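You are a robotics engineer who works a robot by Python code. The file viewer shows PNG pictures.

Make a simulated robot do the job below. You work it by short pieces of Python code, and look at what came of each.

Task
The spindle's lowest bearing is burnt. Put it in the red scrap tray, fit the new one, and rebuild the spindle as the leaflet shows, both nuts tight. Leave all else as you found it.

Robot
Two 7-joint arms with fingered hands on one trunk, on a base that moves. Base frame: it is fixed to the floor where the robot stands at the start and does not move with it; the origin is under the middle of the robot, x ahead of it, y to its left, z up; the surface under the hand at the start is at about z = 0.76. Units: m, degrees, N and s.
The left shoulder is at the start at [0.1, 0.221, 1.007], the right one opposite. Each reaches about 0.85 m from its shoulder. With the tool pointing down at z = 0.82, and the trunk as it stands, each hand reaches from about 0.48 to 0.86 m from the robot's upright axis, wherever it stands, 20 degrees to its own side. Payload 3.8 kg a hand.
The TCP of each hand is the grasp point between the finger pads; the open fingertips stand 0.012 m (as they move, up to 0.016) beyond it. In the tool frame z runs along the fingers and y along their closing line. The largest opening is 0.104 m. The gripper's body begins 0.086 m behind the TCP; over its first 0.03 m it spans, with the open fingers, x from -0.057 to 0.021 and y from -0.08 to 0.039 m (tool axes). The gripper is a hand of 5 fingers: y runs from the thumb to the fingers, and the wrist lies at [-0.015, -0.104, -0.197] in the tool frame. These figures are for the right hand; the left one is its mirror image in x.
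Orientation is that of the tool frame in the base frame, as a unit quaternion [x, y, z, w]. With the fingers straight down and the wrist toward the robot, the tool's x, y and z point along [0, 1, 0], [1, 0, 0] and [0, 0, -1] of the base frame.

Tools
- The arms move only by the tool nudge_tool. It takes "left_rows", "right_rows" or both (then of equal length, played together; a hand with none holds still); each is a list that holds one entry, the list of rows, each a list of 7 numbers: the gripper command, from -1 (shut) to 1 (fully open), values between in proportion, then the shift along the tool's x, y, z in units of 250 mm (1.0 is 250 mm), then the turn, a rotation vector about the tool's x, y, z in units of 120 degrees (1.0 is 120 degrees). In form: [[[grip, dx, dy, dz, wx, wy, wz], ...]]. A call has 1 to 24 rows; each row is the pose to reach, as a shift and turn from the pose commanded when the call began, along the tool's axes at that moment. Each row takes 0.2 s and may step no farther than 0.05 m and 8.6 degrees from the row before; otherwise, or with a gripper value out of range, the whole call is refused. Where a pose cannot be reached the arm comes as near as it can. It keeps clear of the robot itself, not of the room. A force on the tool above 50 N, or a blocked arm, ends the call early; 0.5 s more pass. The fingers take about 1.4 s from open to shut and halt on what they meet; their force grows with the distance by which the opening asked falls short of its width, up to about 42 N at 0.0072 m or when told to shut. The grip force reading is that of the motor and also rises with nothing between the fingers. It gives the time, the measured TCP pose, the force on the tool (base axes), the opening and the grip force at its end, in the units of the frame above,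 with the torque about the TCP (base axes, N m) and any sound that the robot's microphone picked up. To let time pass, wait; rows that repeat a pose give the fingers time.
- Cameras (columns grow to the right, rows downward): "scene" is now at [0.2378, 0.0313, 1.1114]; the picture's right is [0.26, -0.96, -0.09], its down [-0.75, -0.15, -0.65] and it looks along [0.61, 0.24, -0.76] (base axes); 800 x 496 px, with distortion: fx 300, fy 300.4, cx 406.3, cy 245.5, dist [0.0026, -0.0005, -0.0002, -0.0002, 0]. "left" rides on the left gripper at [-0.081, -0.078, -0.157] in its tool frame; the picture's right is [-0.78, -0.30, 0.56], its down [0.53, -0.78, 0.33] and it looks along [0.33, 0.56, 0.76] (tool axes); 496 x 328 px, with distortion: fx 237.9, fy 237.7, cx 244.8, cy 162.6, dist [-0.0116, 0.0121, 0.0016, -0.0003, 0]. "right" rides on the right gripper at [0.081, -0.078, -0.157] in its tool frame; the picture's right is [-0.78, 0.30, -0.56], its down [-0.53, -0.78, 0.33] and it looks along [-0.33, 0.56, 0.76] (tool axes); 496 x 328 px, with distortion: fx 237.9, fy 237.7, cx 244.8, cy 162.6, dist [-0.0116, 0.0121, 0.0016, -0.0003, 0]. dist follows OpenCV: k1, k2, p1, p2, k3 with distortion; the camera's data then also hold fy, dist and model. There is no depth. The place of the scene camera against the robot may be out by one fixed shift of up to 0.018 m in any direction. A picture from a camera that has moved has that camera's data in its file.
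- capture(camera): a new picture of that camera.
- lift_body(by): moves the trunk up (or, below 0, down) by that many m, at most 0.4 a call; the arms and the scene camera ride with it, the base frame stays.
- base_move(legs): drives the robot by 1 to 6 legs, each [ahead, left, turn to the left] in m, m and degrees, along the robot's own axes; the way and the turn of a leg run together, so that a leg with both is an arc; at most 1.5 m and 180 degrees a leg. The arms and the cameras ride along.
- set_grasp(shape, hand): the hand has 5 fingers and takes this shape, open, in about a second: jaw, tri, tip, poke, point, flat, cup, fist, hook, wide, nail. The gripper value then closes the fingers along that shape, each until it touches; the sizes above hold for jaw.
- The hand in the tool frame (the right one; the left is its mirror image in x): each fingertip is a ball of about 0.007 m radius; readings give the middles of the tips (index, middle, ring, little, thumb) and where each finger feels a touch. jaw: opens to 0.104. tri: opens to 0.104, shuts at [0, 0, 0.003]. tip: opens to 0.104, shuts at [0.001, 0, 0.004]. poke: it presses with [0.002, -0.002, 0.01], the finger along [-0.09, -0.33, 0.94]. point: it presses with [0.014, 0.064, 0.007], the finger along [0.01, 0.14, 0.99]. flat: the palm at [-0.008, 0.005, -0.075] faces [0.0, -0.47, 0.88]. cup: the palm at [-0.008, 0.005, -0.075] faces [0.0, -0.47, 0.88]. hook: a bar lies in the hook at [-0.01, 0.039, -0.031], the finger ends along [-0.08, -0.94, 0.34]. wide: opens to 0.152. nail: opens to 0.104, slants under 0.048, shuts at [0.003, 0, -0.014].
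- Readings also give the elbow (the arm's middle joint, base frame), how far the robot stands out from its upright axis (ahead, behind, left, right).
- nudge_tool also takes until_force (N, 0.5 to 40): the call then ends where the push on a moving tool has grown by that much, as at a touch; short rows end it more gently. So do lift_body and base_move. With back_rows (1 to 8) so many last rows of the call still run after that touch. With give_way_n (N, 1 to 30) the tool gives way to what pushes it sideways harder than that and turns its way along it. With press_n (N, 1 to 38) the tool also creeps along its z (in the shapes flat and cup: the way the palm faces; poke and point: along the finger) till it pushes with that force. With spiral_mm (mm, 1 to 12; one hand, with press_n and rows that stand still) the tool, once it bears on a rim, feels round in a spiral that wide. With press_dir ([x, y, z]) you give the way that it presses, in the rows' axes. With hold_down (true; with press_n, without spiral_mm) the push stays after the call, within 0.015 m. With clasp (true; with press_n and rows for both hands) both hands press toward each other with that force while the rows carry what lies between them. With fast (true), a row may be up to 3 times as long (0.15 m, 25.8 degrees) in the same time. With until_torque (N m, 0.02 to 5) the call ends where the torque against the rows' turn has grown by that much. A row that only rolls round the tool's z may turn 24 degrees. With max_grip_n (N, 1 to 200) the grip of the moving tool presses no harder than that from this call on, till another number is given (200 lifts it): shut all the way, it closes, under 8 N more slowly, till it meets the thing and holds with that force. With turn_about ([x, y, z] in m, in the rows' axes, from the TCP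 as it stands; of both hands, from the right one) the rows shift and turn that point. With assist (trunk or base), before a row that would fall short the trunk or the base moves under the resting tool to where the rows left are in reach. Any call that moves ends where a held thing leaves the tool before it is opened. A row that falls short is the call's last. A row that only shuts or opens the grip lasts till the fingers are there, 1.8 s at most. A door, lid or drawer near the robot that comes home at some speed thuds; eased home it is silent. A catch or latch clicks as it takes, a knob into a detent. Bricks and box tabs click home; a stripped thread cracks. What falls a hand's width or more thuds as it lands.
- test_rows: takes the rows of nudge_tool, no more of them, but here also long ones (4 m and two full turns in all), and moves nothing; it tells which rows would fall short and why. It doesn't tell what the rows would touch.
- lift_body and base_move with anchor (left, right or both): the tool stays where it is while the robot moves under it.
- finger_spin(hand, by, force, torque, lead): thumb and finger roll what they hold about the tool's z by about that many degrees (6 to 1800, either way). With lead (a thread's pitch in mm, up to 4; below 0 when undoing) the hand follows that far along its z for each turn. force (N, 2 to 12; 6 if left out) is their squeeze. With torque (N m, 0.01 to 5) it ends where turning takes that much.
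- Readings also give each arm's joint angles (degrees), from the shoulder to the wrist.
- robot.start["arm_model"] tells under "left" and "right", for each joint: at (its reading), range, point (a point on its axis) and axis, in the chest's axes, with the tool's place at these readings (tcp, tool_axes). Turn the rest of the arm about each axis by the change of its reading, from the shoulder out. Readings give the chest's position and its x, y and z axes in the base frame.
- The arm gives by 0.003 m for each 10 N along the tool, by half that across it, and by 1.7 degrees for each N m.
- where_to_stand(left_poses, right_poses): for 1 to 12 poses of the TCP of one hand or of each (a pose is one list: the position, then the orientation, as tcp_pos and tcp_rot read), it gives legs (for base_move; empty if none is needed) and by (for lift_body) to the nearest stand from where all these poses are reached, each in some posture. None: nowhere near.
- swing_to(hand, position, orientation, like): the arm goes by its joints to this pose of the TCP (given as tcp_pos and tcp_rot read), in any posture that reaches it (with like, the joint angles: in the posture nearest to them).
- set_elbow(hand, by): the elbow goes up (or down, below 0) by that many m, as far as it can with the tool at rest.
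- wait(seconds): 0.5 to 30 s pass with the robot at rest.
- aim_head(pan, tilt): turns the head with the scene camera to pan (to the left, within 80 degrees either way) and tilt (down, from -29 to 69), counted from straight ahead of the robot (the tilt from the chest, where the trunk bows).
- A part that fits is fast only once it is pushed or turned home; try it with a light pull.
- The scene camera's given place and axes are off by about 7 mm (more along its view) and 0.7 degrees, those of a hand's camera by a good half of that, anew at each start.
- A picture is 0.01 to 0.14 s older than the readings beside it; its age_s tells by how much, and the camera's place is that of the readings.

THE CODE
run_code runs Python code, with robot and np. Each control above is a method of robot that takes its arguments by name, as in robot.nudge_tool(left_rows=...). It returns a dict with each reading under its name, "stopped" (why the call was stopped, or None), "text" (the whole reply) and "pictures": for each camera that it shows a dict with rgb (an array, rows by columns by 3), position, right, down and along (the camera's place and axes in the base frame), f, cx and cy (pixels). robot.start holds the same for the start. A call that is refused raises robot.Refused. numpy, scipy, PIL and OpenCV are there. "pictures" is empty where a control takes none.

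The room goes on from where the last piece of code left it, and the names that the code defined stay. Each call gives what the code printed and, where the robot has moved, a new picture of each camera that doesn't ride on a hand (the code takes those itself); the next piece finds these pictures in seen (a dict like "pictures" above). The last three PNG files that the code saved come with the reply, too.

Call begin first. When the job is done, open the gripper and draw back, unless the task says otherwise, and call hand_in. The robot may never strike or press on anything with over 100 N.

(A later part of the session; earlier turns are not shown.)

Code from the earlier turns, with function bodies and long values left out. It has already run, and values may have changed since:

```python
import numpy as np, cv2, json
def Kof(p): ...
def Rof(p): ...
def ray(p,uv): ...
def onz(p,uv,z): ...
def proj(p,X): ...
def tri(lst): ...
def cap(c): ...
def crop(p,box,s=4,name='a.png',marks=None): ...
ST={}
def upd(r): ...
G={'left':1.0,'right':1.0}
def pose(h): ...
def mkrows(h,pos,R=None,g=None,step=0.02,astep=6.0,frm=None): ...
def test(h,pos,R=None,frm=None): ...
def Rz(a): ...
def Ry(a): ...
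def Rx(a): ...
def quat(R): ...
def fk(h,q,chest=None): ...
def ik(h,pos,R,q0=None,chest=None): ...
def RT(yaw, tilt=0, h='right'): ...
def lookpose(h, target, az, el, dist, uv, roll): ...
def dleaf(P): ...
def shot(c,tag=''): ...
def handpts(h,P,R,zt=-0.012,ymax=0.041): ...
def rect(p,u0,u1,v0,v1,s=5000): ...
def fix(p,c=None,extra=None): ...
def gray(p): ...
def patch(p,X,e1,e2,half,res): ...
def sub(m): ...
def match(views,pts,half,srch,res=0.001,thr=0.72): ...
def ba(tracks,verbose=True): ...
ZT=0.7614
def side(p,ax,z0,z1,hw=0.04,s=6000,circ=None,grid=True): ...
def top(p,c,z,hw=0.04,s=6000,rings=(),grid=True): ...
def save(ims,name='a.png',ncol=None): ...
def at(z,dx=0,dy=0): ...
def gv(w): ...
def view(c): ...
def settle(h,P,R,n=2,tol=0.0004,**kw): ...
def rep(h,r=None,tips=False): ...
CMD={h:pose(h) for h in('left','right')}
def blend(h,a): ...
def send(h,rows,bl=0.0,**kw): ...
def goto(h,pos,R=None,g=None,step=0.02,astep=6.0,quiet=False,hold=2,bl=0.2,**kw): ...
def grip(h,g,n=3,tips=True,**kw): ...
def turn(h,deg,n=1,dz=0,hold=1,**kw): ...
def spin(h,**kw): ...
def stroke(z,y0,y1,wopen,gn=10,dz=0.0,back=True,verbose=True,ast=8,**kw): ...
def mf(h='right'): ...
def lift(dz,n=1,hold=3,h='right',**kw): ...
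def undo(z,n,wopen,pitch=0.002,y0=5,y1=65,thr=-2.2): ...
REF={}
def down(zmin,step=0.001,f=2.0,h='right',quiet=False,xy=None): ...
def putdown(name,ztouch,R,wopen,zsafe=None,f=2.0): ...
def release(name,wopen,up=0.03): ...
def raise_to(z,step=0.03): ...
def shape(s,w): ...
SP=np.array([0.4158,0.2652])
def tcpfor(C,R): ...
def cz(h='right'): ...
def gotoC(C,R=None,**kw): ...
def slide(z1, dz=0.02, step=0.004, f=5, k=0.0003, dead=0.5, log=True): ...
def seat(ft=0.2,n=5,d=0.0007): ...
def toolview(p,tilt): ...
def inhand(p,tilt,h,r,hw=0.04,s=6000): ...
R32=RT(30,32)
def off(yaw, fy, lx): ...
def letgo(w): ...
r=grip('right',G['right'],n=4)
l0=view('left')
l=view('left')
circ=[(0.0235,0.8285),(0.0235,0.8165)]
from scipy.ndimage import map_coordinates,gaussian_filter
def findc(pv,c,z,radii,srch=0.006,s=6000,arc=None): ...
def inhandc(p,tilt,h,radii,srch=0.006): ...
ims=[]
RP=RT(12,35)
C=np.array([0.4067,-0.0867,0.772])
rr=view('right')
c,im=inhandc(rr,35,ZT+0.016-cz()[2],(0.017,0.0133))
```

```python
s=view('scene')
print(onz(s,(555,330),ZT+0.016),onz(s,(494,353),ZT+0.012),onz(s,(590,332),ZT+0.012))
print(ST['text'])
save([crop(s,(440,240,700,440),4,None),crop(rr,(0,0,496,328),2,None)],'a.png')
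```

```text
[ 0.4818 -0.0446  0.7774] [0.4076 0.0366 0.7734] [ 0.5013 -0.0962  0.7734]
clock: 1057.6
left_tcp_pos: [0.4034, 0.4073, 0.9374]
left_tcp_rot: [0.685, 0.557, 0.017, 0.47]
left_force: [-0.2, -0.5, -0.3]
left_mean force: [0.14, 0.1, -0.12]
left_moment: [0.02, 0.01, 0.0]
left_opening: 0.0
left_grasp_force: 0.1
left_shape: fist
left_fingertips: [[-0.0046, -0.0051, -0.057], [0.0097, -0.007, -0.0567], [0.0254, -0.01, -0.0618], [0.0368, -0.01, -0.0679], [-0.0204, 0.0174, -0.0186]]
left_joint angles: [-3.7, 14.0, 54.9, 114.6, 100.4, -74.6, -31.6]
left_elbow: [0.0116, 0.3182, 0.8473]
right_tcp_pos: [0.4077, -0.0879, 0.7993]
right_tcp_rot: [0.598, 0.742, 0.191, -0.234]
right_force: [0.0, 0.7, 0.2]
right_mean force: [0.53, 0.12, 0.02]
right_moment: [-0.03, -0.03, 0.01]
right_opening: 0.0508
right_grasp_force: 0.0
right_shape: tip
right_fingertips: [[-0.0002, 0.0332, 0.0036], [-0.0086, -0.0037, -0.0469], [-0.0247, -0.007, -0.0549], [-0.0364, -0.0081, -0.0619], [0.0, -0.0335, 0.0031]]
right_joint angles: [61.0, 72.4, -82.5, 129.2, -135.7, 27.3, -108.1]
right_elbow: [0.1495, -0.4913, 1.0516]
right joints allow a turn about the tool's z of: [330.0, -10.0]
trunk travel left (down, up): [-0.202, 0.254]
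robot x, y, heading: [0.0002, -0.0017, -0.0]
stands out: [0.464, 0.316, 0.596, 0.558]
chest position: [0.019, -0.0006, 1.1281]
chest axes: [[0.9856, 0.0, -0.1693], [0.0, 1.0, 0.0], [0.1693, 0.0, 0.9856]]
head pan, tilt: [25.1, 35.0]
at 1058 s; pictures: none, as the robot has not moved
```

View /workdir/runs/start0/a.png

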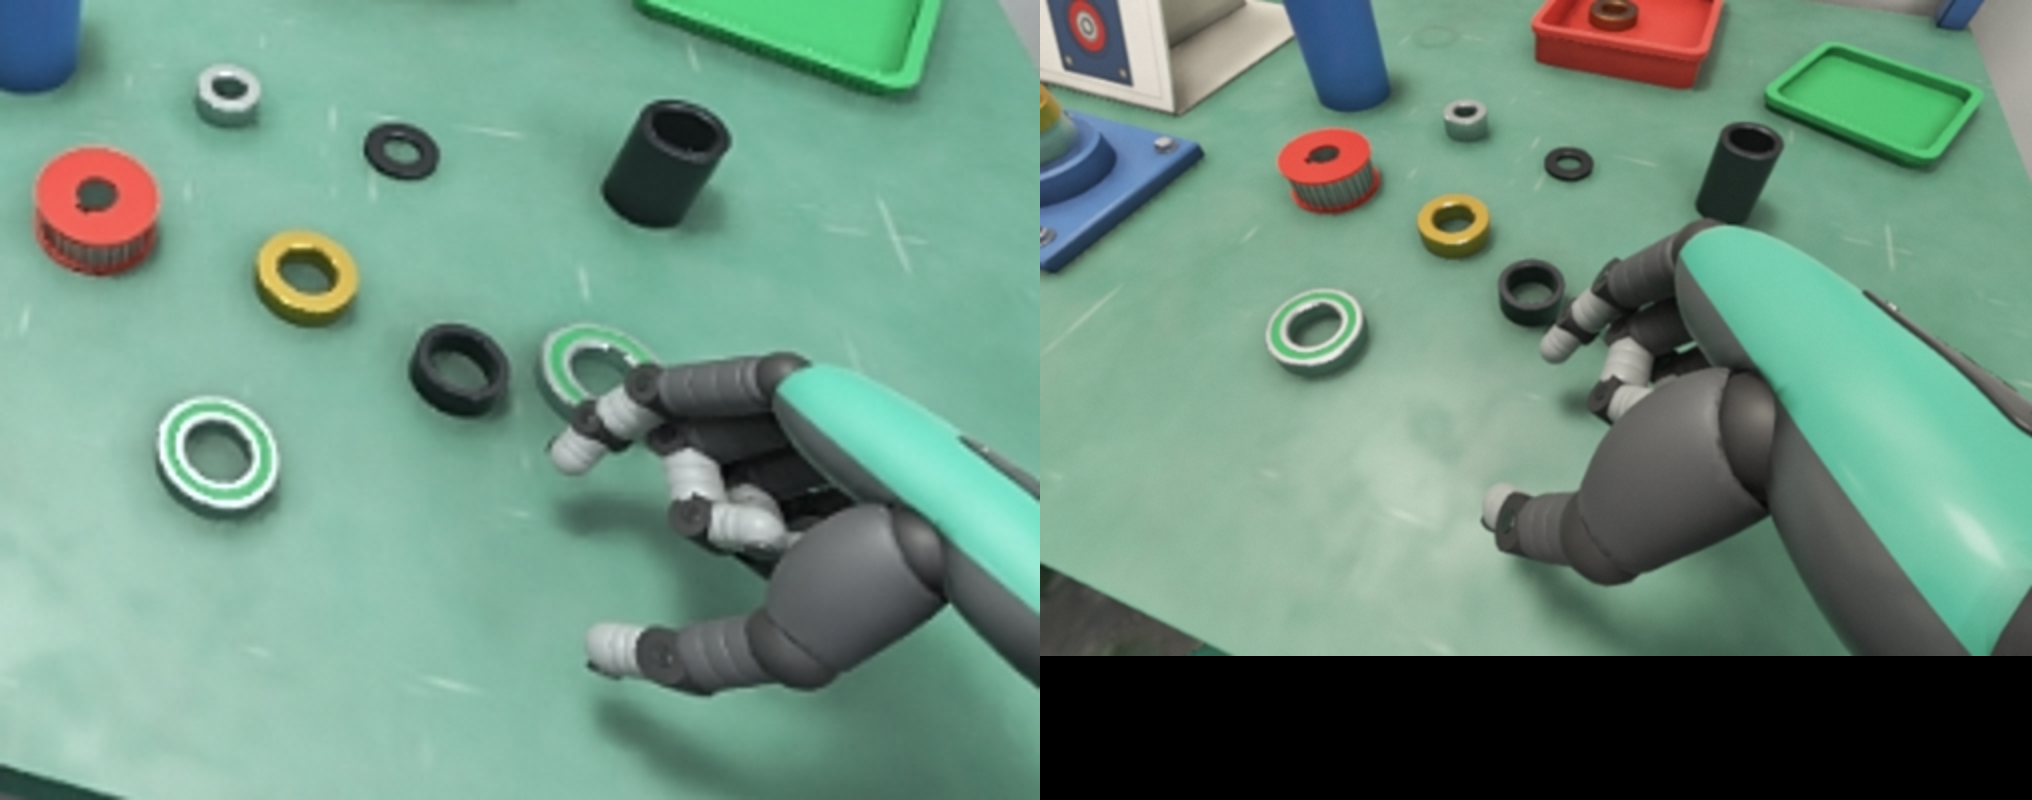

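```python
NIMG=[0]
def show(ims,ncol=None):
    NIMG[0]+=1; save(ims,f'p{NIMG[0]}.png',ncol)
def yawof(R): return np.degrees(np.arctan2(R[1,1],R[0,1]))
def centre(tilt,ztop,radii,want=(-0.001,0.0002),srch=0.006,apply=True,maxd=0.007):
    rr=view('right'); h=ztop-(pose('right')[0]+pose('right')[1]@[0,0,0.0035])[2]*0.5-cz()[2]*0.5
    c,im=inhandc(rr,tilt,h,radii,srch); e=c-np.array(want); print('  part at',c*1000,'h',round(h,4))
    if apply and 0.0004<np.linalg.norm(e)<maxd:
        goto('right',CMD['right'][0]+off(yawof(CMD['right'][1]),*e),step=0.002,bl=0,quiet=True,hold=2)
    return c,im
RP=RT(12,32); C=np.array([0.4818,-0.0446,0.7725])
raise_to(0.83,0.01)
gotoC([*C[:2],0.83],RP,step=0.012)
gotoC([*C[:2],0.795],RP,step=0.006)
c,im=centre(32,ZT+0.016,(0.017,0.0133))
c,im2=centre(32,ZT+0.016,(0.017,0.0133),apply=False)
show([im,im2])
```

```text
r t=1061.1 p=[ 0.4823 -0.0451  0.8332] d=[  66.5 -310.3] yaw=12.2 tilt=32.0 pit=-0.1 F=[-0.5, -0.7, 1.3] M=[-0.01, 0.01, 0.0] open=0.0508 gf=0.1
     right_mean force: [0.2, 0.23, -0.48]
r t=1062.8 p=[ 0.4818 -0.0461  0.7968] d=[  66.  -311.3] yaw=12.2 tilt=32.0 pit=-0.1 F=[-0.5, -0.3, -0.5] M=[0.0, -0.01, 0.03] open=0.0508 gf=0.0
     right_mean force: [0.28, -0.18, -0.22]
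  part at [-0.3 -0.9] h -0.0169
  part at [-0.9  0.9] h -0.0175
at 1064 s; pictures: scene, p1.png
```

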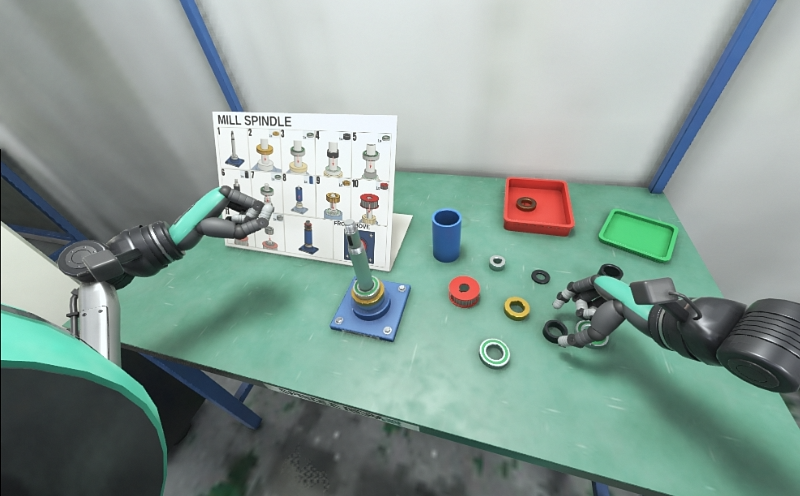

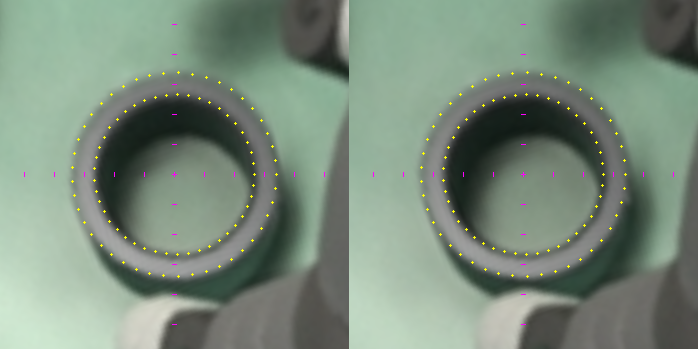

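```python
def vmove(zc,**kw):
    P=CMD['right'][0].copy(); P[2]+=zc-cz()[2]; return goto('right',P,**kw)
r=vmove(0.772,step=0.003,until_force=3,bl=0)
c,im=centre(32,ZT+0.016,(0.017,0.0133))
grip('right',-1,max_grip_n=10,n=4)
r=lift(0.03,n=6); rep('right',r)
rr=view('right'); c,im2=inhandc(rr,32,0.0052,(0.017,0.0133)); print(c*1000)
show([im,im2])
```

```text
r t=1065.7 p=[ 0.4816 -0.0466  0.7751] d=[  65.8 -311.8] yaw=12.2 tilt=32.0 pit=-0.1 F=[0.7, 0.4, 0.6] M=[0.02, 0.02, -0.01] open=0.0508 gf=0.0
     right_mean force: [0.38, 0.11, -0.1]
  part at [-0.15  1.05] h 0.0053
r t=1068.7 p=[ 0.4838 -0.0453  0.7748] d=[  68.  -310.5] yaw=12.2 tilt=32.0 pit=-0.1 F=[0.3, 0.1, -0.2] M=[0.03, 0.01, 0.03] open=0.0286 gf=10.7
     right_mean force: [-0.07, -0.11, 0.08] | right_touch: [[-0.0002, 0.0172, 0.0036], -, -, -, [0.0012, -0.0173, 0.0036]]
     tips=[0.0004, 0.0223, 0.0034],[-0.0089, -0.0028, -0.0569],[0.0006, -0.0216, 0.003] J=[66.6, 54.7, -84.1, 112.4, -132.7, 32.3, -111.4]
r t=1070.7 p=[ 0.4838 -0.0475  0.8041] d=[  68.  -312.7] yaw=12.2 tilt=32.0 pit=-0.1 F=[0.8, -0.2, -1.0] M=[-0.01, 0.0, -0.01] open=0.0286 gf=9.4
     right_mean force: [-0.21, -0.1, -0.45] | right_touch: [[-0.0004, 0.0177, 0.0036], -, -, -, [0.0011, -0.0179, 0.0026]]
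[0.45 0.9 ]
at 1071 s; pictures: scene, p2.png
```

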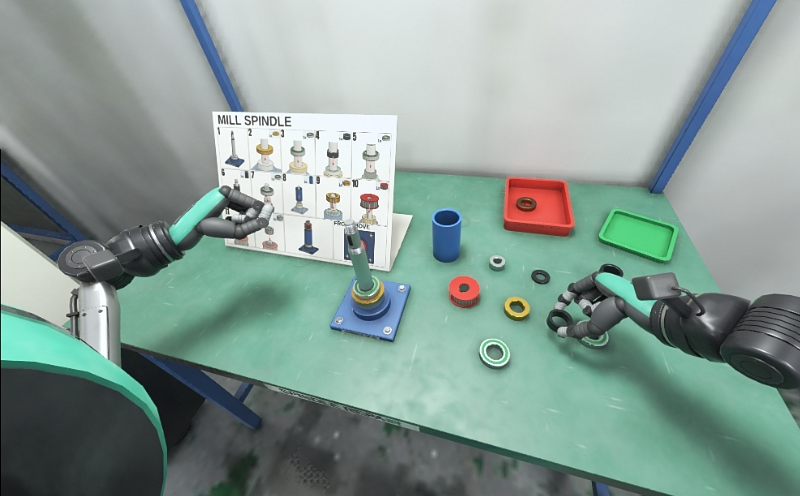

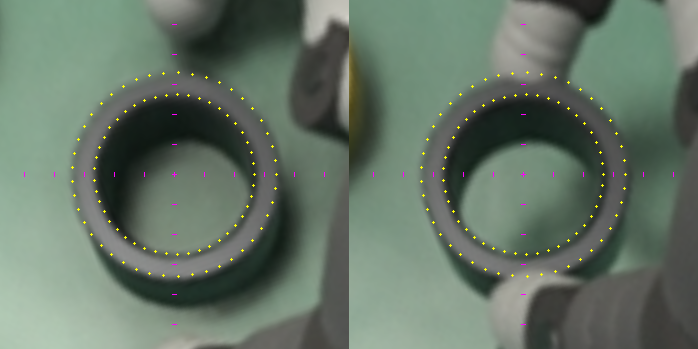

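```python
ZS=0.9718
def czm(): 
    p,R=pose('right'); return 0.5*(p+R@[0,0,0.0035])[2]+0.5*cz()[2]
def align(tilt,h,radii,apply=True,srch=0.005):
    rr=view('right'); pv=toolview(rr,tilt)
    c=findc(pv,(0,0),h,radii,srch); hs=ZS-czm(); s=findc(pv,c,hs,(0.006,),0.004)
    e=s-c; print('  part',c*1000,'shaft',s*1000,'err',e*1000)
    ims=[top(pv,c,h,0.032,6000,rings=radii),top(pv,s,hs,0.032,6000,rings=(0.006,))]
    if apply and np.linalg.norm(e)>0.0004: goto('right',CMD['right'][0]+off(yawof(CMD['right'][1]),*e),step=0.002,bl=0,quiet=True,hold=2)
    return e,ims
for nm,h,rad in(('short_top',0.0055,(0.017,0.0133)),('b2_top',0.003,(0.023,0.0133)),('b1_top',0.005,(0.023,0.0133))):
    pv=toolview(REF[nm]['img'],35); c=findc(pv,(0,0),h,rad); s=findc(pv,c,0.0,(0.006,),0.004); print(nm,(s-c)*1000)
def carry(R,o=np.zeros(3),z=1.02):
    raise_to(z,0.025)
    gotoC(at(z)-o,R,step=0.025)
carry(R32,off(30,0.0004,0.0009))
vmove(0.988,step=0.008)
e,ims=align(32,0.0052,(0.017,0.0133),apply=False)
l=view('left')
show(ims+[side(l,SP,0.94,1.01,0.04,6000)])
```

```text
short_top [0.3 0. ]
b2_top [-0.15  0.3 ]
b1_top [-1.2  0.3]
r t=1076.2 p=[0.4166 0.2633 1.0225] d=[ 0.8 -1.9] yaw=30.3 tilt=31.8 pit=-0.1 F=[0.1, -0.6, 0.2] M=[0.0, 0.0, 0.01] open=0.0294 gf=10.3
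     right_mean force: [-0.11, 0.39, -0.26] | right_touch: [[-0.0004, 0.0183, 0.0035], -, -, -, [-0.0003, -0.0169, 0.0032]]
r t=1077.7 p=[0.418  0.2634 0.9894] d=[ 2.2 -1.8] yaw=30.1 tilt=32.0 pit=0.0 F=[0.0, -0.1, -0.4] M=[0.0, -0.02, 0.0] open=0.0294 gf=9.8
     right_mean force: [0.14, -0.16, -0.25] | right_touch: [[0.0, 0.0171, 0.0042], -, -, -, [0.0006, -0.0163, 0.003]]
  part [ 0.15 -0.15] shaft [-0.45  2.1 ] err [-0.6   2.25]
at 1078 s; pictures: scene, p3.png
```

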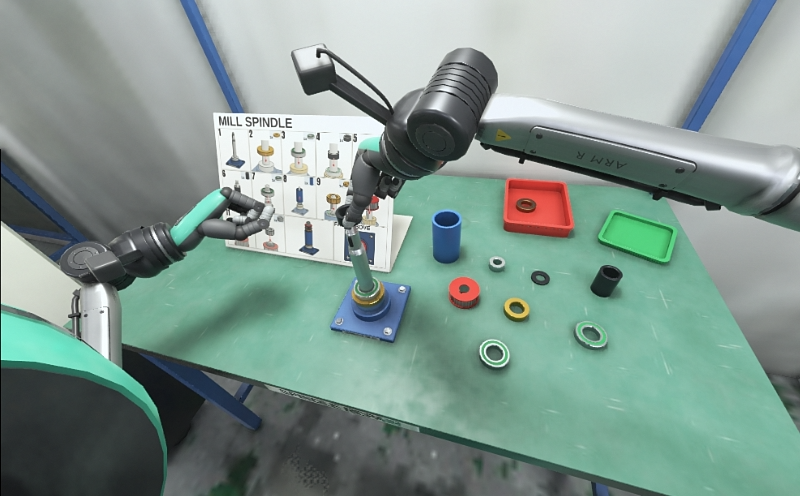

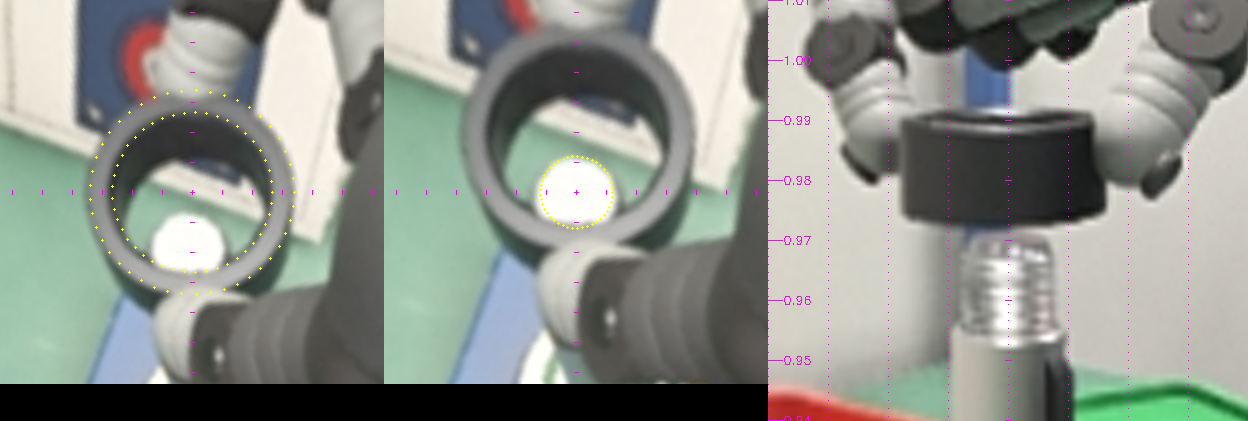

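```python
goto('right',CMD['right'][0]+off(30,*e)+[0,0,-0.013],step=0.003,until_force=3,bl=0)
e,ims=align(32,0.0052,(0.017,0.0133))
r=slide(0.935,dz=0.021,step=0.003,f=3)
if r is None: r=slide(0.90,dz=0.018,step=0.002,f=3)
if r is None: r=slide(0.848,dz=0.026,step=0.004,f=3)
if r is None:
    r=down(0.834,0.0008,3); r=grip('right',G['right'],n=4); seat(0.3,3)
l=view('left')
show(ims+[side(l,SP,0.79,0.88,0.04,6000,circ=[(0.017,0.8445)])])
```

```text
r t=1079.3 p=[0.4169 0.2651 0.9772] d=[ 1.1 -0.1] yaw=30.1 tilt=32.0 pit=-0.1 F=[0.4, -0.5, -0.3] M=[-0.01, 0.01, -0.03] open=0.0294 gf=10.2
     right_mean force: [-0.01, -0.12, -1.02] | right_touch: [[0.0002, 0.0173, 0.0041], -, -, -, [0.0009, -0.0166, 0.0033]]
  part [0.15 0.  ] shaft [-2.1 -0.9] err [-2.25 -0.9 ]
  z 0.9567 cmd d [-2.8 -1. ] meas [ 0.9  0.5 -0.1] F [-0.08  0.2  -0.68] [0.02, 0.03, 0.02] 0.0294
  z 0.9357 cmd d [-2.8 -1. ] meas [ 0.8  0.2 -0.9] F [ 0.7   0.25 -0.48] [0.02, -0.04, -0.01] 0.0294
  z 0.935 cmd d [-2.6 -0.9] meas [1.  0.6 0.1] F [ 0.12 -0.02 -0.72] [-0.01, -0.02, 0.0] 0.0294
  z 0.917 cmd d [-2.6 -0.9] meas [ 1.2  0.  -0.4] F [2.05 1.43 0.4 ] [0.03, -0.02, 0.04] 0.0295
  z 0.9 cmd d [-2.  -0.5] meas [ 1.7 -0.  -0.2] F [ 1.75  0.87 -0.41] [0.04, 0.01, -0.03] 0.0284
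  z 0.874 cmd d [-1.5 -0.2] meas [1.3 1.5 0.4] F [ 0.06  0.01 -0.55] [0.0, 0.0, 0.01] 0.0283
  z 0.848 cmd d [-1.5 -0.2] meas [1.8 0.5 0.3] F [2.06 0.8  0.39] [0.01, 0.01, 0.01] 0.0284
r t=1099.5 p=[0.4171 0.2647 0.8429] d=[ 1.3 -0.5] yaw=30.1 tilt=32.0 pit=0.0 F=[1.5, 0.3, 0.6] M=[0.04, -0.04, 0.0] open=0.0299 gf=10.1 STOP=stopped in row 12 (right hand): the force on the tool changed by as much as was asked; the commanded pose now lies on the row's line, as far along as the tool got
     right_touch: [[-0.0003, 0.0158, 0.0029], -, -, -, [0.0009, -0.0179, 0.0029]] | stopped in row 12 (right hand): the force on the tool changed by as much as was asked; the commanded pose now lies on the row's line, as far along as the tool got
r t=1100.3 p=[0.4171 0.2648 0.8429] d=[ 1.3 -0.4] yaw=30.1 tilt=32.0 pit=0.0 F=[0.3, 0.2, 0.8] M=[0.03, -0.02, 0.05] open=0.0299 gf=9.6
     right_mean force: [0.06, 0.7, 0.62] | right_touch: [[-0.0002, 0.0159, 0.0035], -, -, -, [0.0008, -0.0183, 0.0028]]
     tips=[0.0001, 0.021, 0.0029],[-0.0091, -0.002, -0.0591],[0.0017, -0.0227, 0.0029] J=[82.5, 4.5, -92.9, 90.2, -130.5, 43.1, -101.5]
at 1100 s; pictures: scene, p4.png
```

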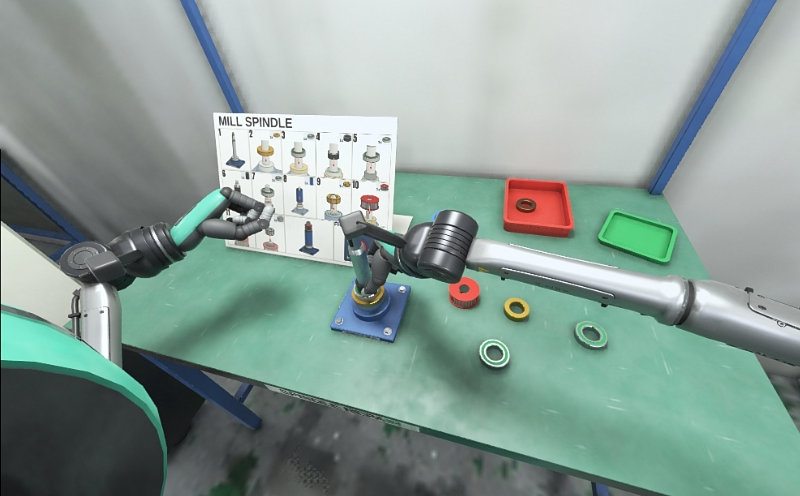

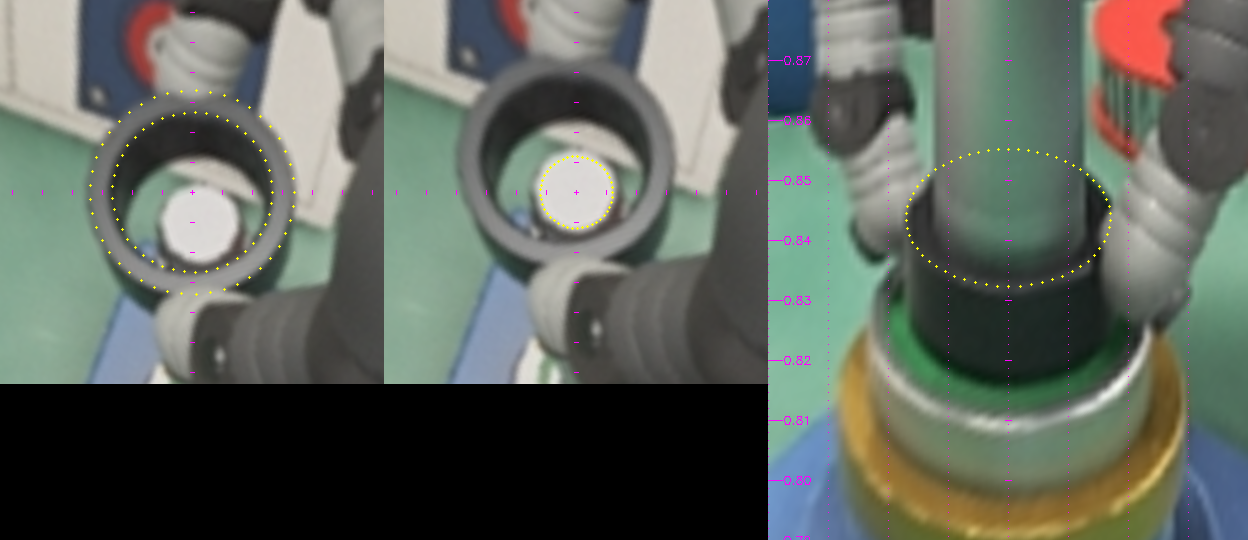

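```python
def withdraw():
    goto('right',CMD['right'][0]+[0,0,0.02],step=0.004,until_force=4,quiet=True)
    R=CMD['right'][1]
    gotoC(at(1.0)-off(30,0,0.001),R,step=0.012,quiet=True)
    raise_to(1.02)
letgo(0.05); withdraw()
s=view('scene'); print([np.round(onz(s,uv,ZT+0.012),4) for uv in[(590,332)]])
RP=RT(5,32); C=np.array([0.5008,-0.0968])
gotoC([*C,1.0],RP,step=0.025,g=gv(0.062),quiet=True)
gotoC([*C,0.83],RP,step=0.02,quiet=True)
gotoC([*C,0.792],RP,step=0.006)
c,im=centre(32,ZT+0.012,(0.023,0.0133),want=(-0.001,0.0005),apply=False)
show([im])
```

```text
r t=1102.1 p=[0.4172 0.2647 0.8427] d=[ 1.4 -0.5] yaw=30.1 tilt=32.0 pit=-0.1 F=[0.0, 1.0, -0.3] M=[0.01, -0.01, 0.04] open=0.0495 gf=0.1
     right_mean force: [-0.1, 0.11, 0.36]
[array([ 0.5016, -0.0963,  0.7734])]
r t=1115.2 p=[ 0.5015 -0.0991  0.7955] d=[  85.7 -364.3] yaw=5.0 tilt=32.0 pit=0.2 F=[0.3, -0.1, -0.3] M=[0.01, 0.01, 0.01] open=0.0617 gf=0.1
     right_mean force: [0.06, 0.0, -0.52]
  part at [-2.25  0.15] h -0.0189
at 1115 s; pictures: scene, p5.png
```

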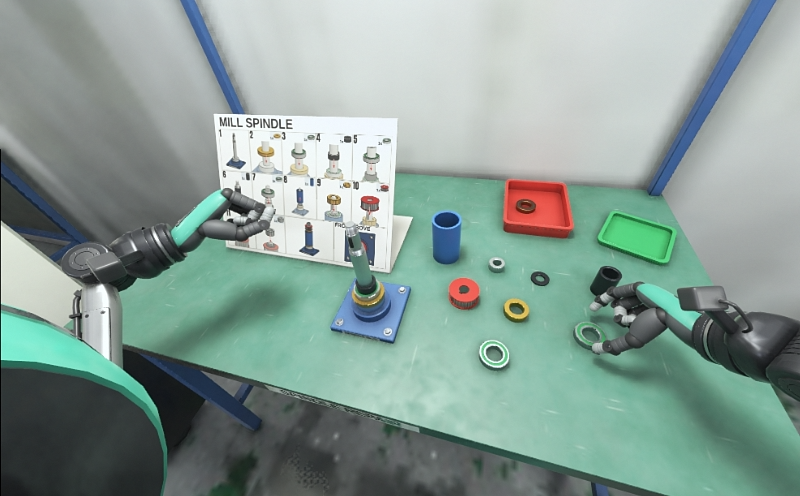

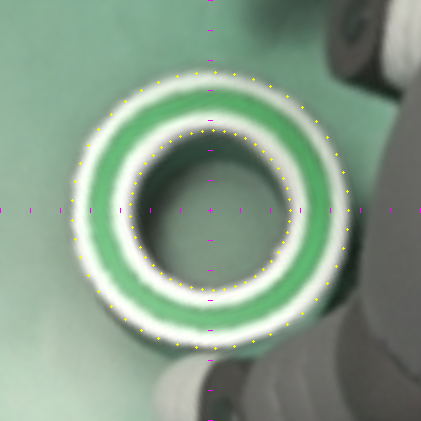

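```python
def touchdown(zfast,zmin):
    r=vmove(zfast,step=0.003,until_force=3,bl=0,quiet=True)
    for k in range(3):
        if r['stopped'] and mf()[2]>0.6: break
        r=down(zmin,0.0008,2.5,quiet=True); send('right',[[G['right'],0,0,0,0,0,0]]*4)
        print('  touch z',pose('right')[0][2],mf(),ST.get('right_touch'))
        if not r['stopped']: break
        if mf()[2]>0.6 or 'right_touch' in ST['text']: break
goto('right',CMD['right'][0]+off(5,-0.0008,0)+[0,0,-0.016],step=0.003,until_force=3,bl=0)
c,im=centre(32,ZT+0.012,(0.023,0.0133),want=(-0.001,0.0005),apply=False)
e=c-[-0.001,0.0005]
if np.linalg.norm(e)>0.0008: goto('right',CMD['right'][0]+0.7*off(5,*e),bl=0,quiet=True)
touchdown(0.773,0.768)
lift(0.001 if mf()[2]>0.3 else 0.0005)
grip('right',-1,max_grip_n=12,n=4)
r=lift(0.03,n=6); rep('right',r)
rr=view('right'); c,im2=inhandc(rr,32,0.004,(0.023,0.0133)); print(c*1000)
show([im,im2])
```

```text
r t=1117.0 p=[ 0.5    -0.0996  0.7804] d=[  84.2 -364.8] yaw=5.0 tilt=32.0 pit=0.2 F=[0.4, -0.8, -0.2] M=[0.0, -0.04, 0.02] open=0.0617 gf=0.0
     right_mean force: [0.44, 0.06, -0.13]
  part at [-1.05  0.6 ] h -0.0034
r t=1120.2 p=[ 0.4996 -0.0994  0.7722] d=[  83.8 -364.6] yaw=5.0 tilt=31.9 pit=-0.0 F=[-0.4, 0.2, 1.4] M=[-0.03, 0.05, 0.02] open=0.0623 gf=0.1 STOP=stopped in row 8 (right hand): the force on the tool changed by as much as was asked; the commanded pose now lies on the row's line, as far along as the tool got
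     right_touch: [-, -, -, -, [-0.0061, -0.0432, 0.0109]] | stopped in row 8 (right hand): the force on the tool changed by as much as was asked; the commanded pose now lies on the row's line, as far along as the tool got
  touch z 0.7727 [-0.42 -0.01  1.51] [None, None, None, None, [-0.0059, -0.043, 0.0113]]
r t=1124.0 p=[ 0.4996 -0.0984  0.7729] d=[  83.8 -363.6] yaw=5.0 tilt=31.9 pit=-0.0 F=[0.2, -0.6, -0.6] M=[0.01, 0.02, -0.01] open=0.0399 gf=12.3
     right_mean force: [0.17, -0.04, -0.09] | right_touch: [[0.0006, 0.0213, 0.0039], -, -, -, [0.0001, -0.0247, 0.0024]]
     tips=[-0.0002, 0.0263, 0.0043],[-0.0095, -0.004, -0.0544],[-0.0004, -0.0288, 0.0032] J=[66.4, 60.8, -84.8, 112.0, -135.4, 29.4, -106.1]
r t=1125.9 p=[ 0.5004 -0.1001  0.8037] d=[  84.6 -365.3] yaw=5.0 tilt=32.0 pit=0.2 F=[0.1, 0.1, -0.8] M=[-0.01, -0.03, 0.01] open=0.0398 gf=12.7
     right_mean force: [-0.03, -0.24, -0.83] | right_touch: [[0.0015, 0.0219, 0.0035], -, -, -, [-0.0008, -0.0243, 0.0032]]
[-1.95  0.45]
at 1126 s; pictures: scene, p6.png
```

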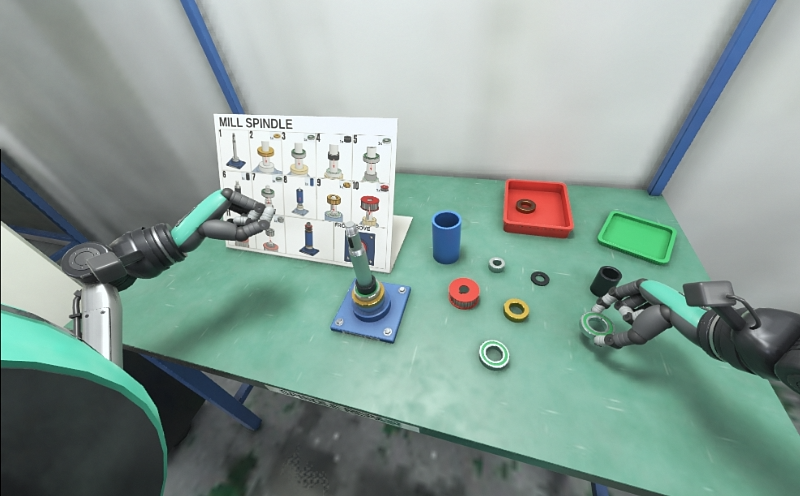

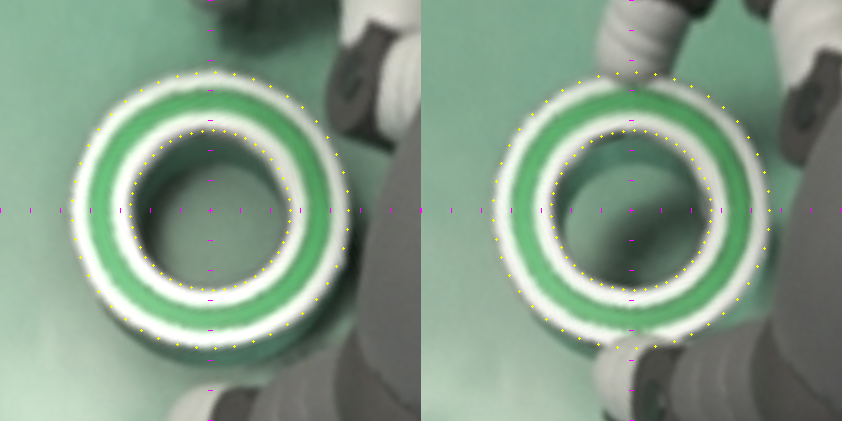

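```python
def thread_on(tilt,h,rad,zhover,zin):
    vmove(zhover,step=0.008,quiet=True)
    e,ims=align(tilt,h,rad,apply=False)
    if np.linalg.norm(e)>0.0045: print('too far'); return None,ims
    P=CMD['right'][0]+0.7*off(yawof(CMD['right'][1]),*e); P[2]+=zin-cz()[2]
    r=goto('right',P,step=0.003,until_force=3,bl=0,quiet=True)
    if r['stopped']: return None,ims
    e,ims=align(tilt,h,rad,apply=False)
    if np.linalg.norm(e)>0.003: print('too far'); return None,ims
    goto('right',CMD['right'][0]+0.6*off(yawof(CMD['right'][1]),*e)+[0,0,-0.002],step=0.003,bl=0,quiet=True,hold=0)
    return e,ims
carry(R32,off(30,*c))
e,ims=thread_on(32,0.0035,(0.023,0.0133),0.987,0.974)
if e is not None:
    r=slide(0.935,dz=0.021,step=0.003,f=3)
    if r is None: r=slide(0.90,dz=0.018,step=0.002,f=3)
    if r is None: r=slide(0.862,dz=0.02,step=0.004,f=3)
    if r is None:
        r=down(0.849,0.0008,3); r=grip('right',G['right'],n=4); seat(0.3,3)
l=view('left')
show(ims+[side(l,SP,0.79,0.89,0.04,6000,circ=[(0.0235,0.8565)])])
```

```text
r t=1131.9 p=[0.4223 0.2642 1.021 ] d=[ 6.5 -1. ] yaw=29.7 tilt=31.8 pit=0.0 F=[0.4, -0.7, -1.1] M=[0.04, 0.01, 0.0] open=0.0398 gf=11.7
     right_mean force: [-0.23, 0.13, -1.07] | right_touch: [[0.001, 0.0219, 0.004], -, -, -, [-0.0002, -0.0248, 0.0026]]
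  part [-1.8   1.05] shaft [-3.45  1.2 ] err [-1.65  0.15]
  part [-1.65  0.75] shaft [-3.    1.05] err [-1.35  0.3 ]
  z 0.954 cmd d [0.8 0. ] meas [ 0.3 -1.3 -0.5] F [ 0.04 -0.02 -0.98] [0.0, 0.0, 0.0] 0.0396
  z 0.935 cmd d [0.8 0. ] meas [ 1.2 -0.3  0.6] F [-0.51 -0.79 -0.99] [-0.02, 0.01, -0.03] 0.0386
  z 0.917 cmd d [ 0.7 -0.2] meas [-0.2  0.3 -0.2] F [-0.52  0.29 -1.04] [0.01, -0.01, 0.04] 0.0385
  z 0.9 cmd d [ 0.7 -0.2] meas [0.7 0.6 0. ] F [-0.72  0.23 -0.9 ] [-0.03, -0.02, -0.01] 0.0391
  z 0.88 cmd d [ 0.4 -0.1] meas [-0.3  0.6  1.6] F [ 0.04 -0.07 -1.05] [0.03, -0.03, -0.03] 0.0393
  z 0.862 cmd d [ 0.4 -0.1] meas [-0.8  0.8  0.2] F [-0.27 -0.63 -1.06] [-0.04, 0.01, -0.01] 0.0393
r t=1152.7 p=[0.4171 0.2643 0.8571] d=[ 1.3 -0.9] yaw=29.9 tilt=31.9 pit=0.0 F=[-0.6, -0.2, -0.2] M=[0.06, 0.04, -0.01] open=0.0394 gf=11.9 STOP=stopped in row 11 (right hand): the force on the tool changed by as much as was asked; the commanded pose now lies on the row's line, as far along as the tool got
     right_touch: [[0.0009, 0.0219, 0.0033], -, -, -, [0.0005, -0.0242, 0.0033]] | stopped in row 11 (right hand): the force on the tool changed by as much as was asked; the commanded pose now lies on the row's line, as far along as the tool got
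r t=1153.5 p=[0.4171 0.2644 0.8571] d=[ 1.3 -0.8] yaw=29.9 tilt=31.9 pit=0.0 F=[-1.2, -0.9, 0.7] M=[-0.01, -0.01, 0.0] open=0.0394 gf=12.2
     right_mean force: [-0.1, -0.39, 0.51] | right_touch: [[0.0011, 0.022, 0.0038], -, -, -, [0.0, -0.0242, 0.0023]]
     tips=[0.0008, 0.0261, 0.0035],[-0.0095, -0.0031, -0.0588],[0.0014, -0.0286, 0.0032] J=[82.9, 4.6, -91.5, 90.7, -129.4, 44.5, -102.5]
at 1154 s; pictures: scene, p7.png
```

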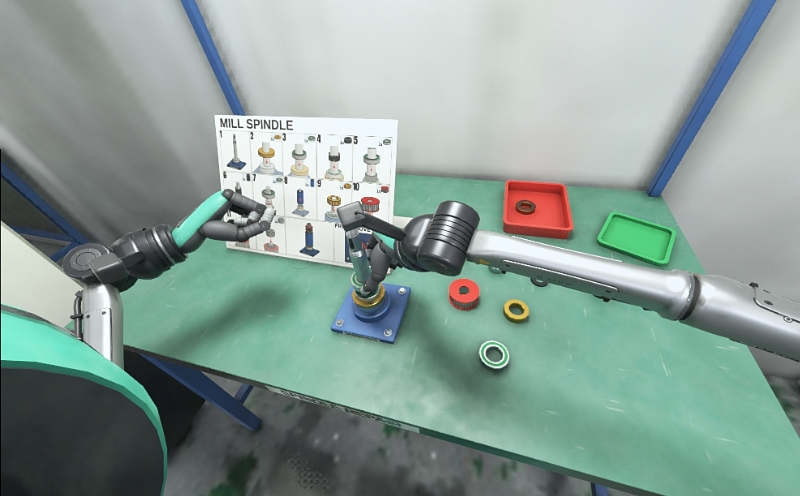

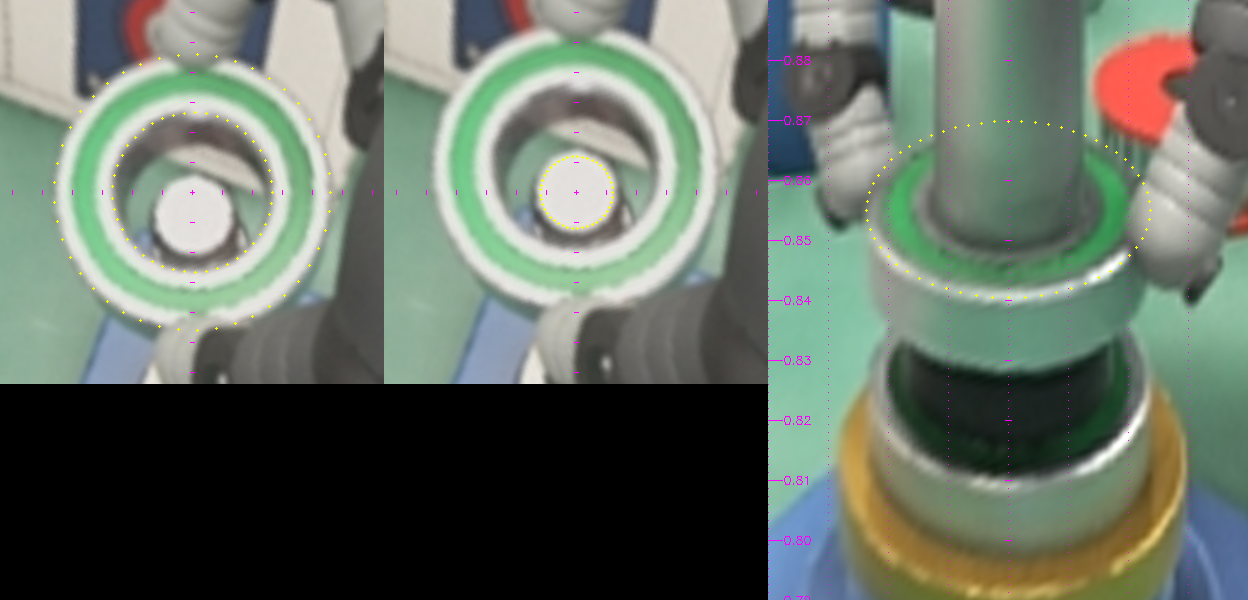

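```python
letgo(0.062); withdraw()
RP=RT(0,32); C=np.array([0.6095,-0.1122])
gotoC([*C,1.0],RP,step=0.025,g=gv(0.052),quiet=True)
gotoC([*C,0.87],RP,step=0.02,quiet=True)
gotoC([*C,0.83],RP,step=0.006)
c,im=centre(32,ZT+0.05,(0.017,0.0133),want=(-0.0005,0.0008),apply=False)
show([im])
```

```text
r t=1155.3 p=[0.4171 0.2645 0.8571] d=[ 1.3 -0.7] yaw=30.0 tilt=32.0 pit=-0.1 F=[-0.1, -0.2, -0.4] M=[-0.02, -0.03, -0.01] open=0.0637 gf=0.1
     right_mean force: [-0.13, -0.03, 0.06]
r t=1168.0 p=[ 0.6097 -0.1128  0.8332] d=[ 193.9 -378. ] yaw=0.1 tilt=31.9 pit=-0.1 F=[0.5, -1.1, 0.4] M=[-0.01, 0.0, 0.04] open=0.051 gf=0.0
     right_mean force: [0.28, 0.11, -0.39]
  part at [-0.6  -1.95] h -0.0187
at 1168 s; pictures: scene, p8.png
```

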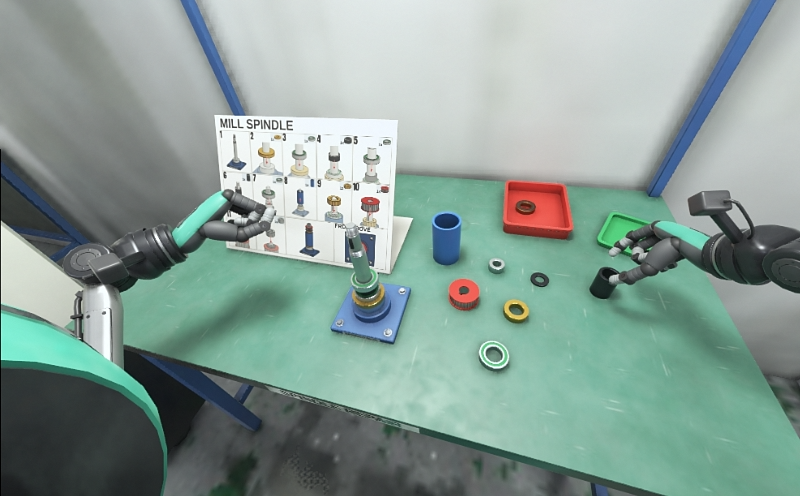

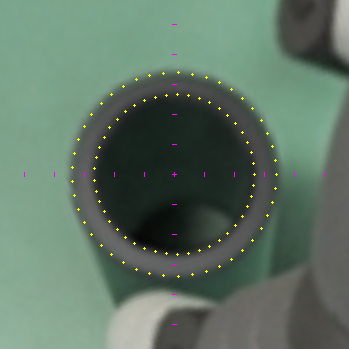

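```python
def pick(tilt,ztop,rad,zc,want,gn,c0):
    y=yawof(CMD['right'][1]); P=CMD['right'][0]+0.7*off(y,*(c0-np.array(want))); P[2]+=zc-cz()[2]
    r=goto('right',P,step=0.004,until_force=3,bl=0)
    if r['stopped']: return None
    c,im=centre(tilt,ztop,rad,want=want,apply=False); e=c-np.array(want)
    if np.linalg.norm(e)>0.0008: goto('right',CMD['right'][0]+0.7*off(y,*e),bl=0,quiet=True)
    grip('right',-1,max_grip_n=gn,n=4)
    r=lift(0.03,n=6); rep('right',r)
    rr=view('right'); c,im2=inhandc(rr,tilt,ztop-zc,rad); print('in hand',c*1000)
    return c,[im,im2]
c,ims=pick(32,ZT+0.05,(0.017,0.0133),0.802,(-0.0005,0.0008),10,c)
carry(R32,off(30,*c),z=1.045)
vmove(1.017,step=0.008)
l=view('left'); rr=view('right'); s=view('scene')
show(ims+[side(l,SP,0.94,1.04,0.03,6000),side(rr,SP,0.94,1.04,0.03,6000),side(s,SP,0.94,1.04,0.03,6000)])
```

```text
r t=1170.2 p=[ 0.6103 -0.1152  0.8038] d=[ 194.5 -380.4] yaw=0.2 tilt=31.9 pit=-0.0 F=[-0.7, -0.8, 0.4] M=[0.01, -0.01, -0.02] open=0.051 gf=0.1
     right_mean force: [-0.32, -0.08, -0.2]
  part at [-1.05  0.  ] h 0.01
r t=1173.0 p=[ 0.6092 -0.1157  0.8042] d=[ 193.4 -380.9] yaw=0.0 tilt=31.9 pit=-0.1 F=[-0.1, 0.4, -0.2] M=[0.03, 0.03, 0.02] open=0.0297 gf=9.9
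     right_mean force: [0.16, 0.15, 0.22] | right_touch: [[0.001, 0.0169, 0.004], -, -, -, [-0.0003, -0.0177, 0.0028]]
     tips=[0.001, 0.0208, 0.0031],[-0.0089, -0.0038, -0.0551],[0.0001, -0.0217, 0.0029] J=[72.8, 49.9, -80.7, 91.5, -116.6, 32.4, -121.7]
r t=1175.0 p=[ 0.6086 -0.1172  0.8345] d=[ 192.8 -382.4] yaw=0.1 tilt=31.9 pit=-0.1 F=[-0.5, 0.8, -1.7] M=[0.01, 0.03, 0.02] open=0.0297 gf=10.0
     right_mean force: [-0.34, 0.03, -1.52] | right_touch: [[0.0007, 0.0166, 0.0033], -, -, -, [-0.0002, -0.0173, 0.0033]]
in hand [-0.3  0.6]
r t=1181.5 p=[0.4178 0.2634 1.0488] d=[ 2.  -1.8] yaw=29.9 tilt=31.9 pit=0.1 F=[-0.3, 0.1, -1.2] M=[0.0, 0.03, -0.04] open=0.029 gf=10.0
     right_mean force: [-0.27, 0.31, -1.32] | right_touch: [[0.002, 0.0173, 0.004], -, -, -, [0.0008, -0.016, 0.0028]]
r t=1182.8 p=[0.4177 0.2646 1.0199] d=[ 1.9 -0.6] yaw=29.8 tilt=32.1 pit=0.1 F=[0.3, 0.2, -1.1] M=[0.04, 0.02, -0.01] open=0.029 gf=10.0
     right_mean force: [-0.22, 0.0, -1.46] | right_touch: [[0.0012, 0.0168, 0.0039], -, -, -, [0.0008, -0.0168, 0.0028]]
at 1183 s; pictures: scene, p9.png
```

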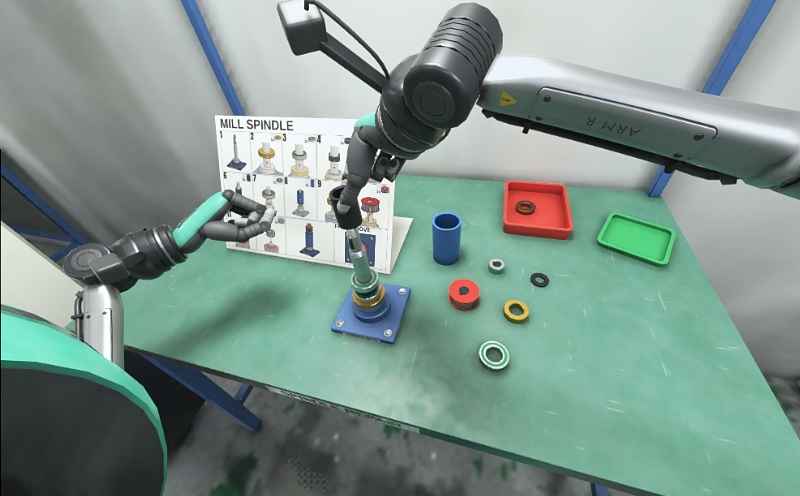

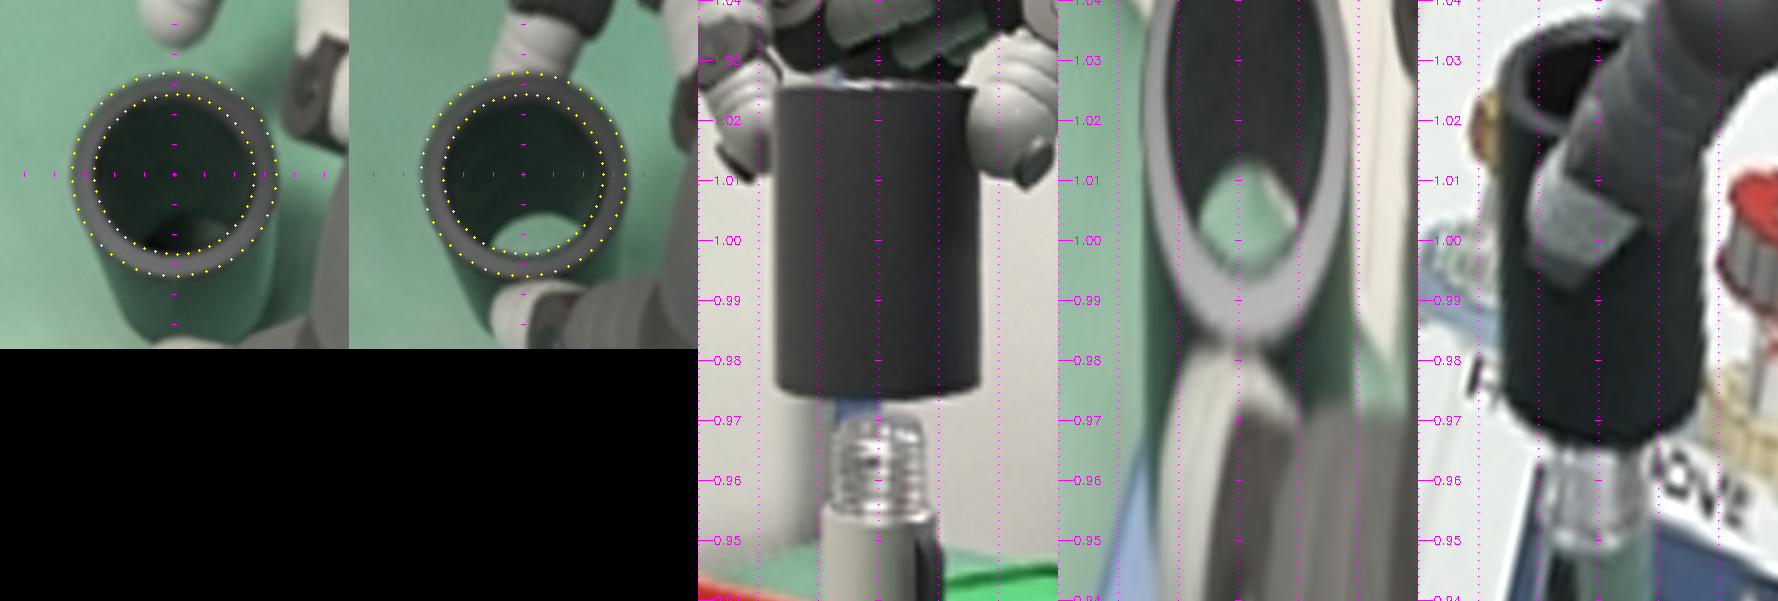

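```python
goto('right',CMD['right'][0]+[-0.0007,0.0008,-0.008],step=0.003,until_force=3,bl=0)
r=slide(0.975,dz=0.018,step=0.003,f=3)
if r is None: r=slide(0.94,dz=0.018,step=0.002,f=3)
if r is None: r=slide(0.906,dz=0.017,step=0.003,f=3)
if r is None:
    r=down(0.893,0.0008,3); r=grip('right',G['right'],n=4); seat(0.3,3)
l=view('left')
show([side(l,SP,0.79,0.98,0.04,5000,circ=[(0.017,0.9065)])])
```

```text
r t=1184.0 p=[0.4182 0.2648 1.0115] d=[ 2.4 -0.4] yaw=30.0 tilt=31.8 pit=0.1 F=[0.4, -0.3, -1.6] M=[0.01, 0.04, -0.01] open=0.0289 gf=9.6
     right_mean force: [0.05, -0.58, -1.31] | right_touch: [[0.001, 0.0167, 0.0041], -, -, -, [0.0011, -0.0169, 0.0035]]
  z 0.994 cmd d [0.  0.7] meas [ 0. -0. -1.] F [-0.05 -0.15 -1.93] [0.02, -0.01, 0.01] 0.0273
  z 0.976 cmd d [0.  0.7] meas [ 0.2  0.5 -0.4] F [-0.6  -0.14 -1.31] [0.0, 0.02, -0.04] 0.0277
  z 0.975 cmd d [0.  0.7] meas [-0.9 -0.1 -0.5] F [-0.59  0.07 -1.27] [0.01, 0.0, 0.0] 0.0279
  z 0.957 cmd d [0.  0.7] meas [0.1 0.1 0. ] F [-1.29 -0.5  -1.1 ] [-0.01, 0.02, 0.0] 0.0278
  z 0.94 cmd d [-0.4  0.6] meas [ 1.1  1.2 -1.1] F [-1.21 -0.36 -1.5 ] [-0.02, 0.0, 0.01] 0.0278
  z 0.923 cmd d [-0.7  0.5] meas [-0.   0.2  0. ] F [-0.64  0.52 -1.66] [0.0, 0.01, 0.03] 0.0274
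  z 0.906 cmd d [-0.9  0.6] meas [ 1.  -1.   0.2] F [-0.59 -0.93 -1.11] [0.0, 0.0, 0.02] 0.0286
r t=1202.8 p=[0.417  0.2646 0.9009] d=[ 1.2 -0.6] yaw=29.9 tilt=31.9 pit=0.2 F=[-1.1, 0.5, -0.5] M=[0.0, -0.01, 0.01] open=0.0287 gf=9.8 STOP=stopped in row 11 (right hand): the force on the tool changed by as much as was asked; the commanded pose now lies on the row's line, as far along as the tool got
     right_touch: [[0.0, 0.0167, 0.0038], -, -, -, [-0.0003, -0.0174, 0.0028]] | stopped in row 11 (right hand): the force on the tool changed by as much as was asked; the commanded pose now lies on the row's line, as far along as the tool got
r t=1203.6 p=[0.417  0.2647 0.901 ] d=[ 1.2 -0.5] yaw=29.9 tilt=31.9 pit=0.2 F=[-0.4, -0.4, -0.7] M=[0.02, -0.05, 0.01] open=0.0287 gf=9.9
     right_mean force: [-0.82, -0.31, -0.3] | right_touch: [[0.0005, 0.0173, 0.0043], -, -, -, [0.0001, -0.0171, 0.0025]]
     tips=[-0.0001, 0.0212, 0.0041],[-0.0088, -0.0021, -0.0588],[0.0, -0.0223, 0.0033] J=[87.4, 5.0, -89.2, 93.3, -125.3, 47.8, -101.8]
  seat 0.9008 [-0.48 -0.23  0.52] [0.0, -0.03, 0.04]
at 1205 s; pictures: scene, p10.png
```

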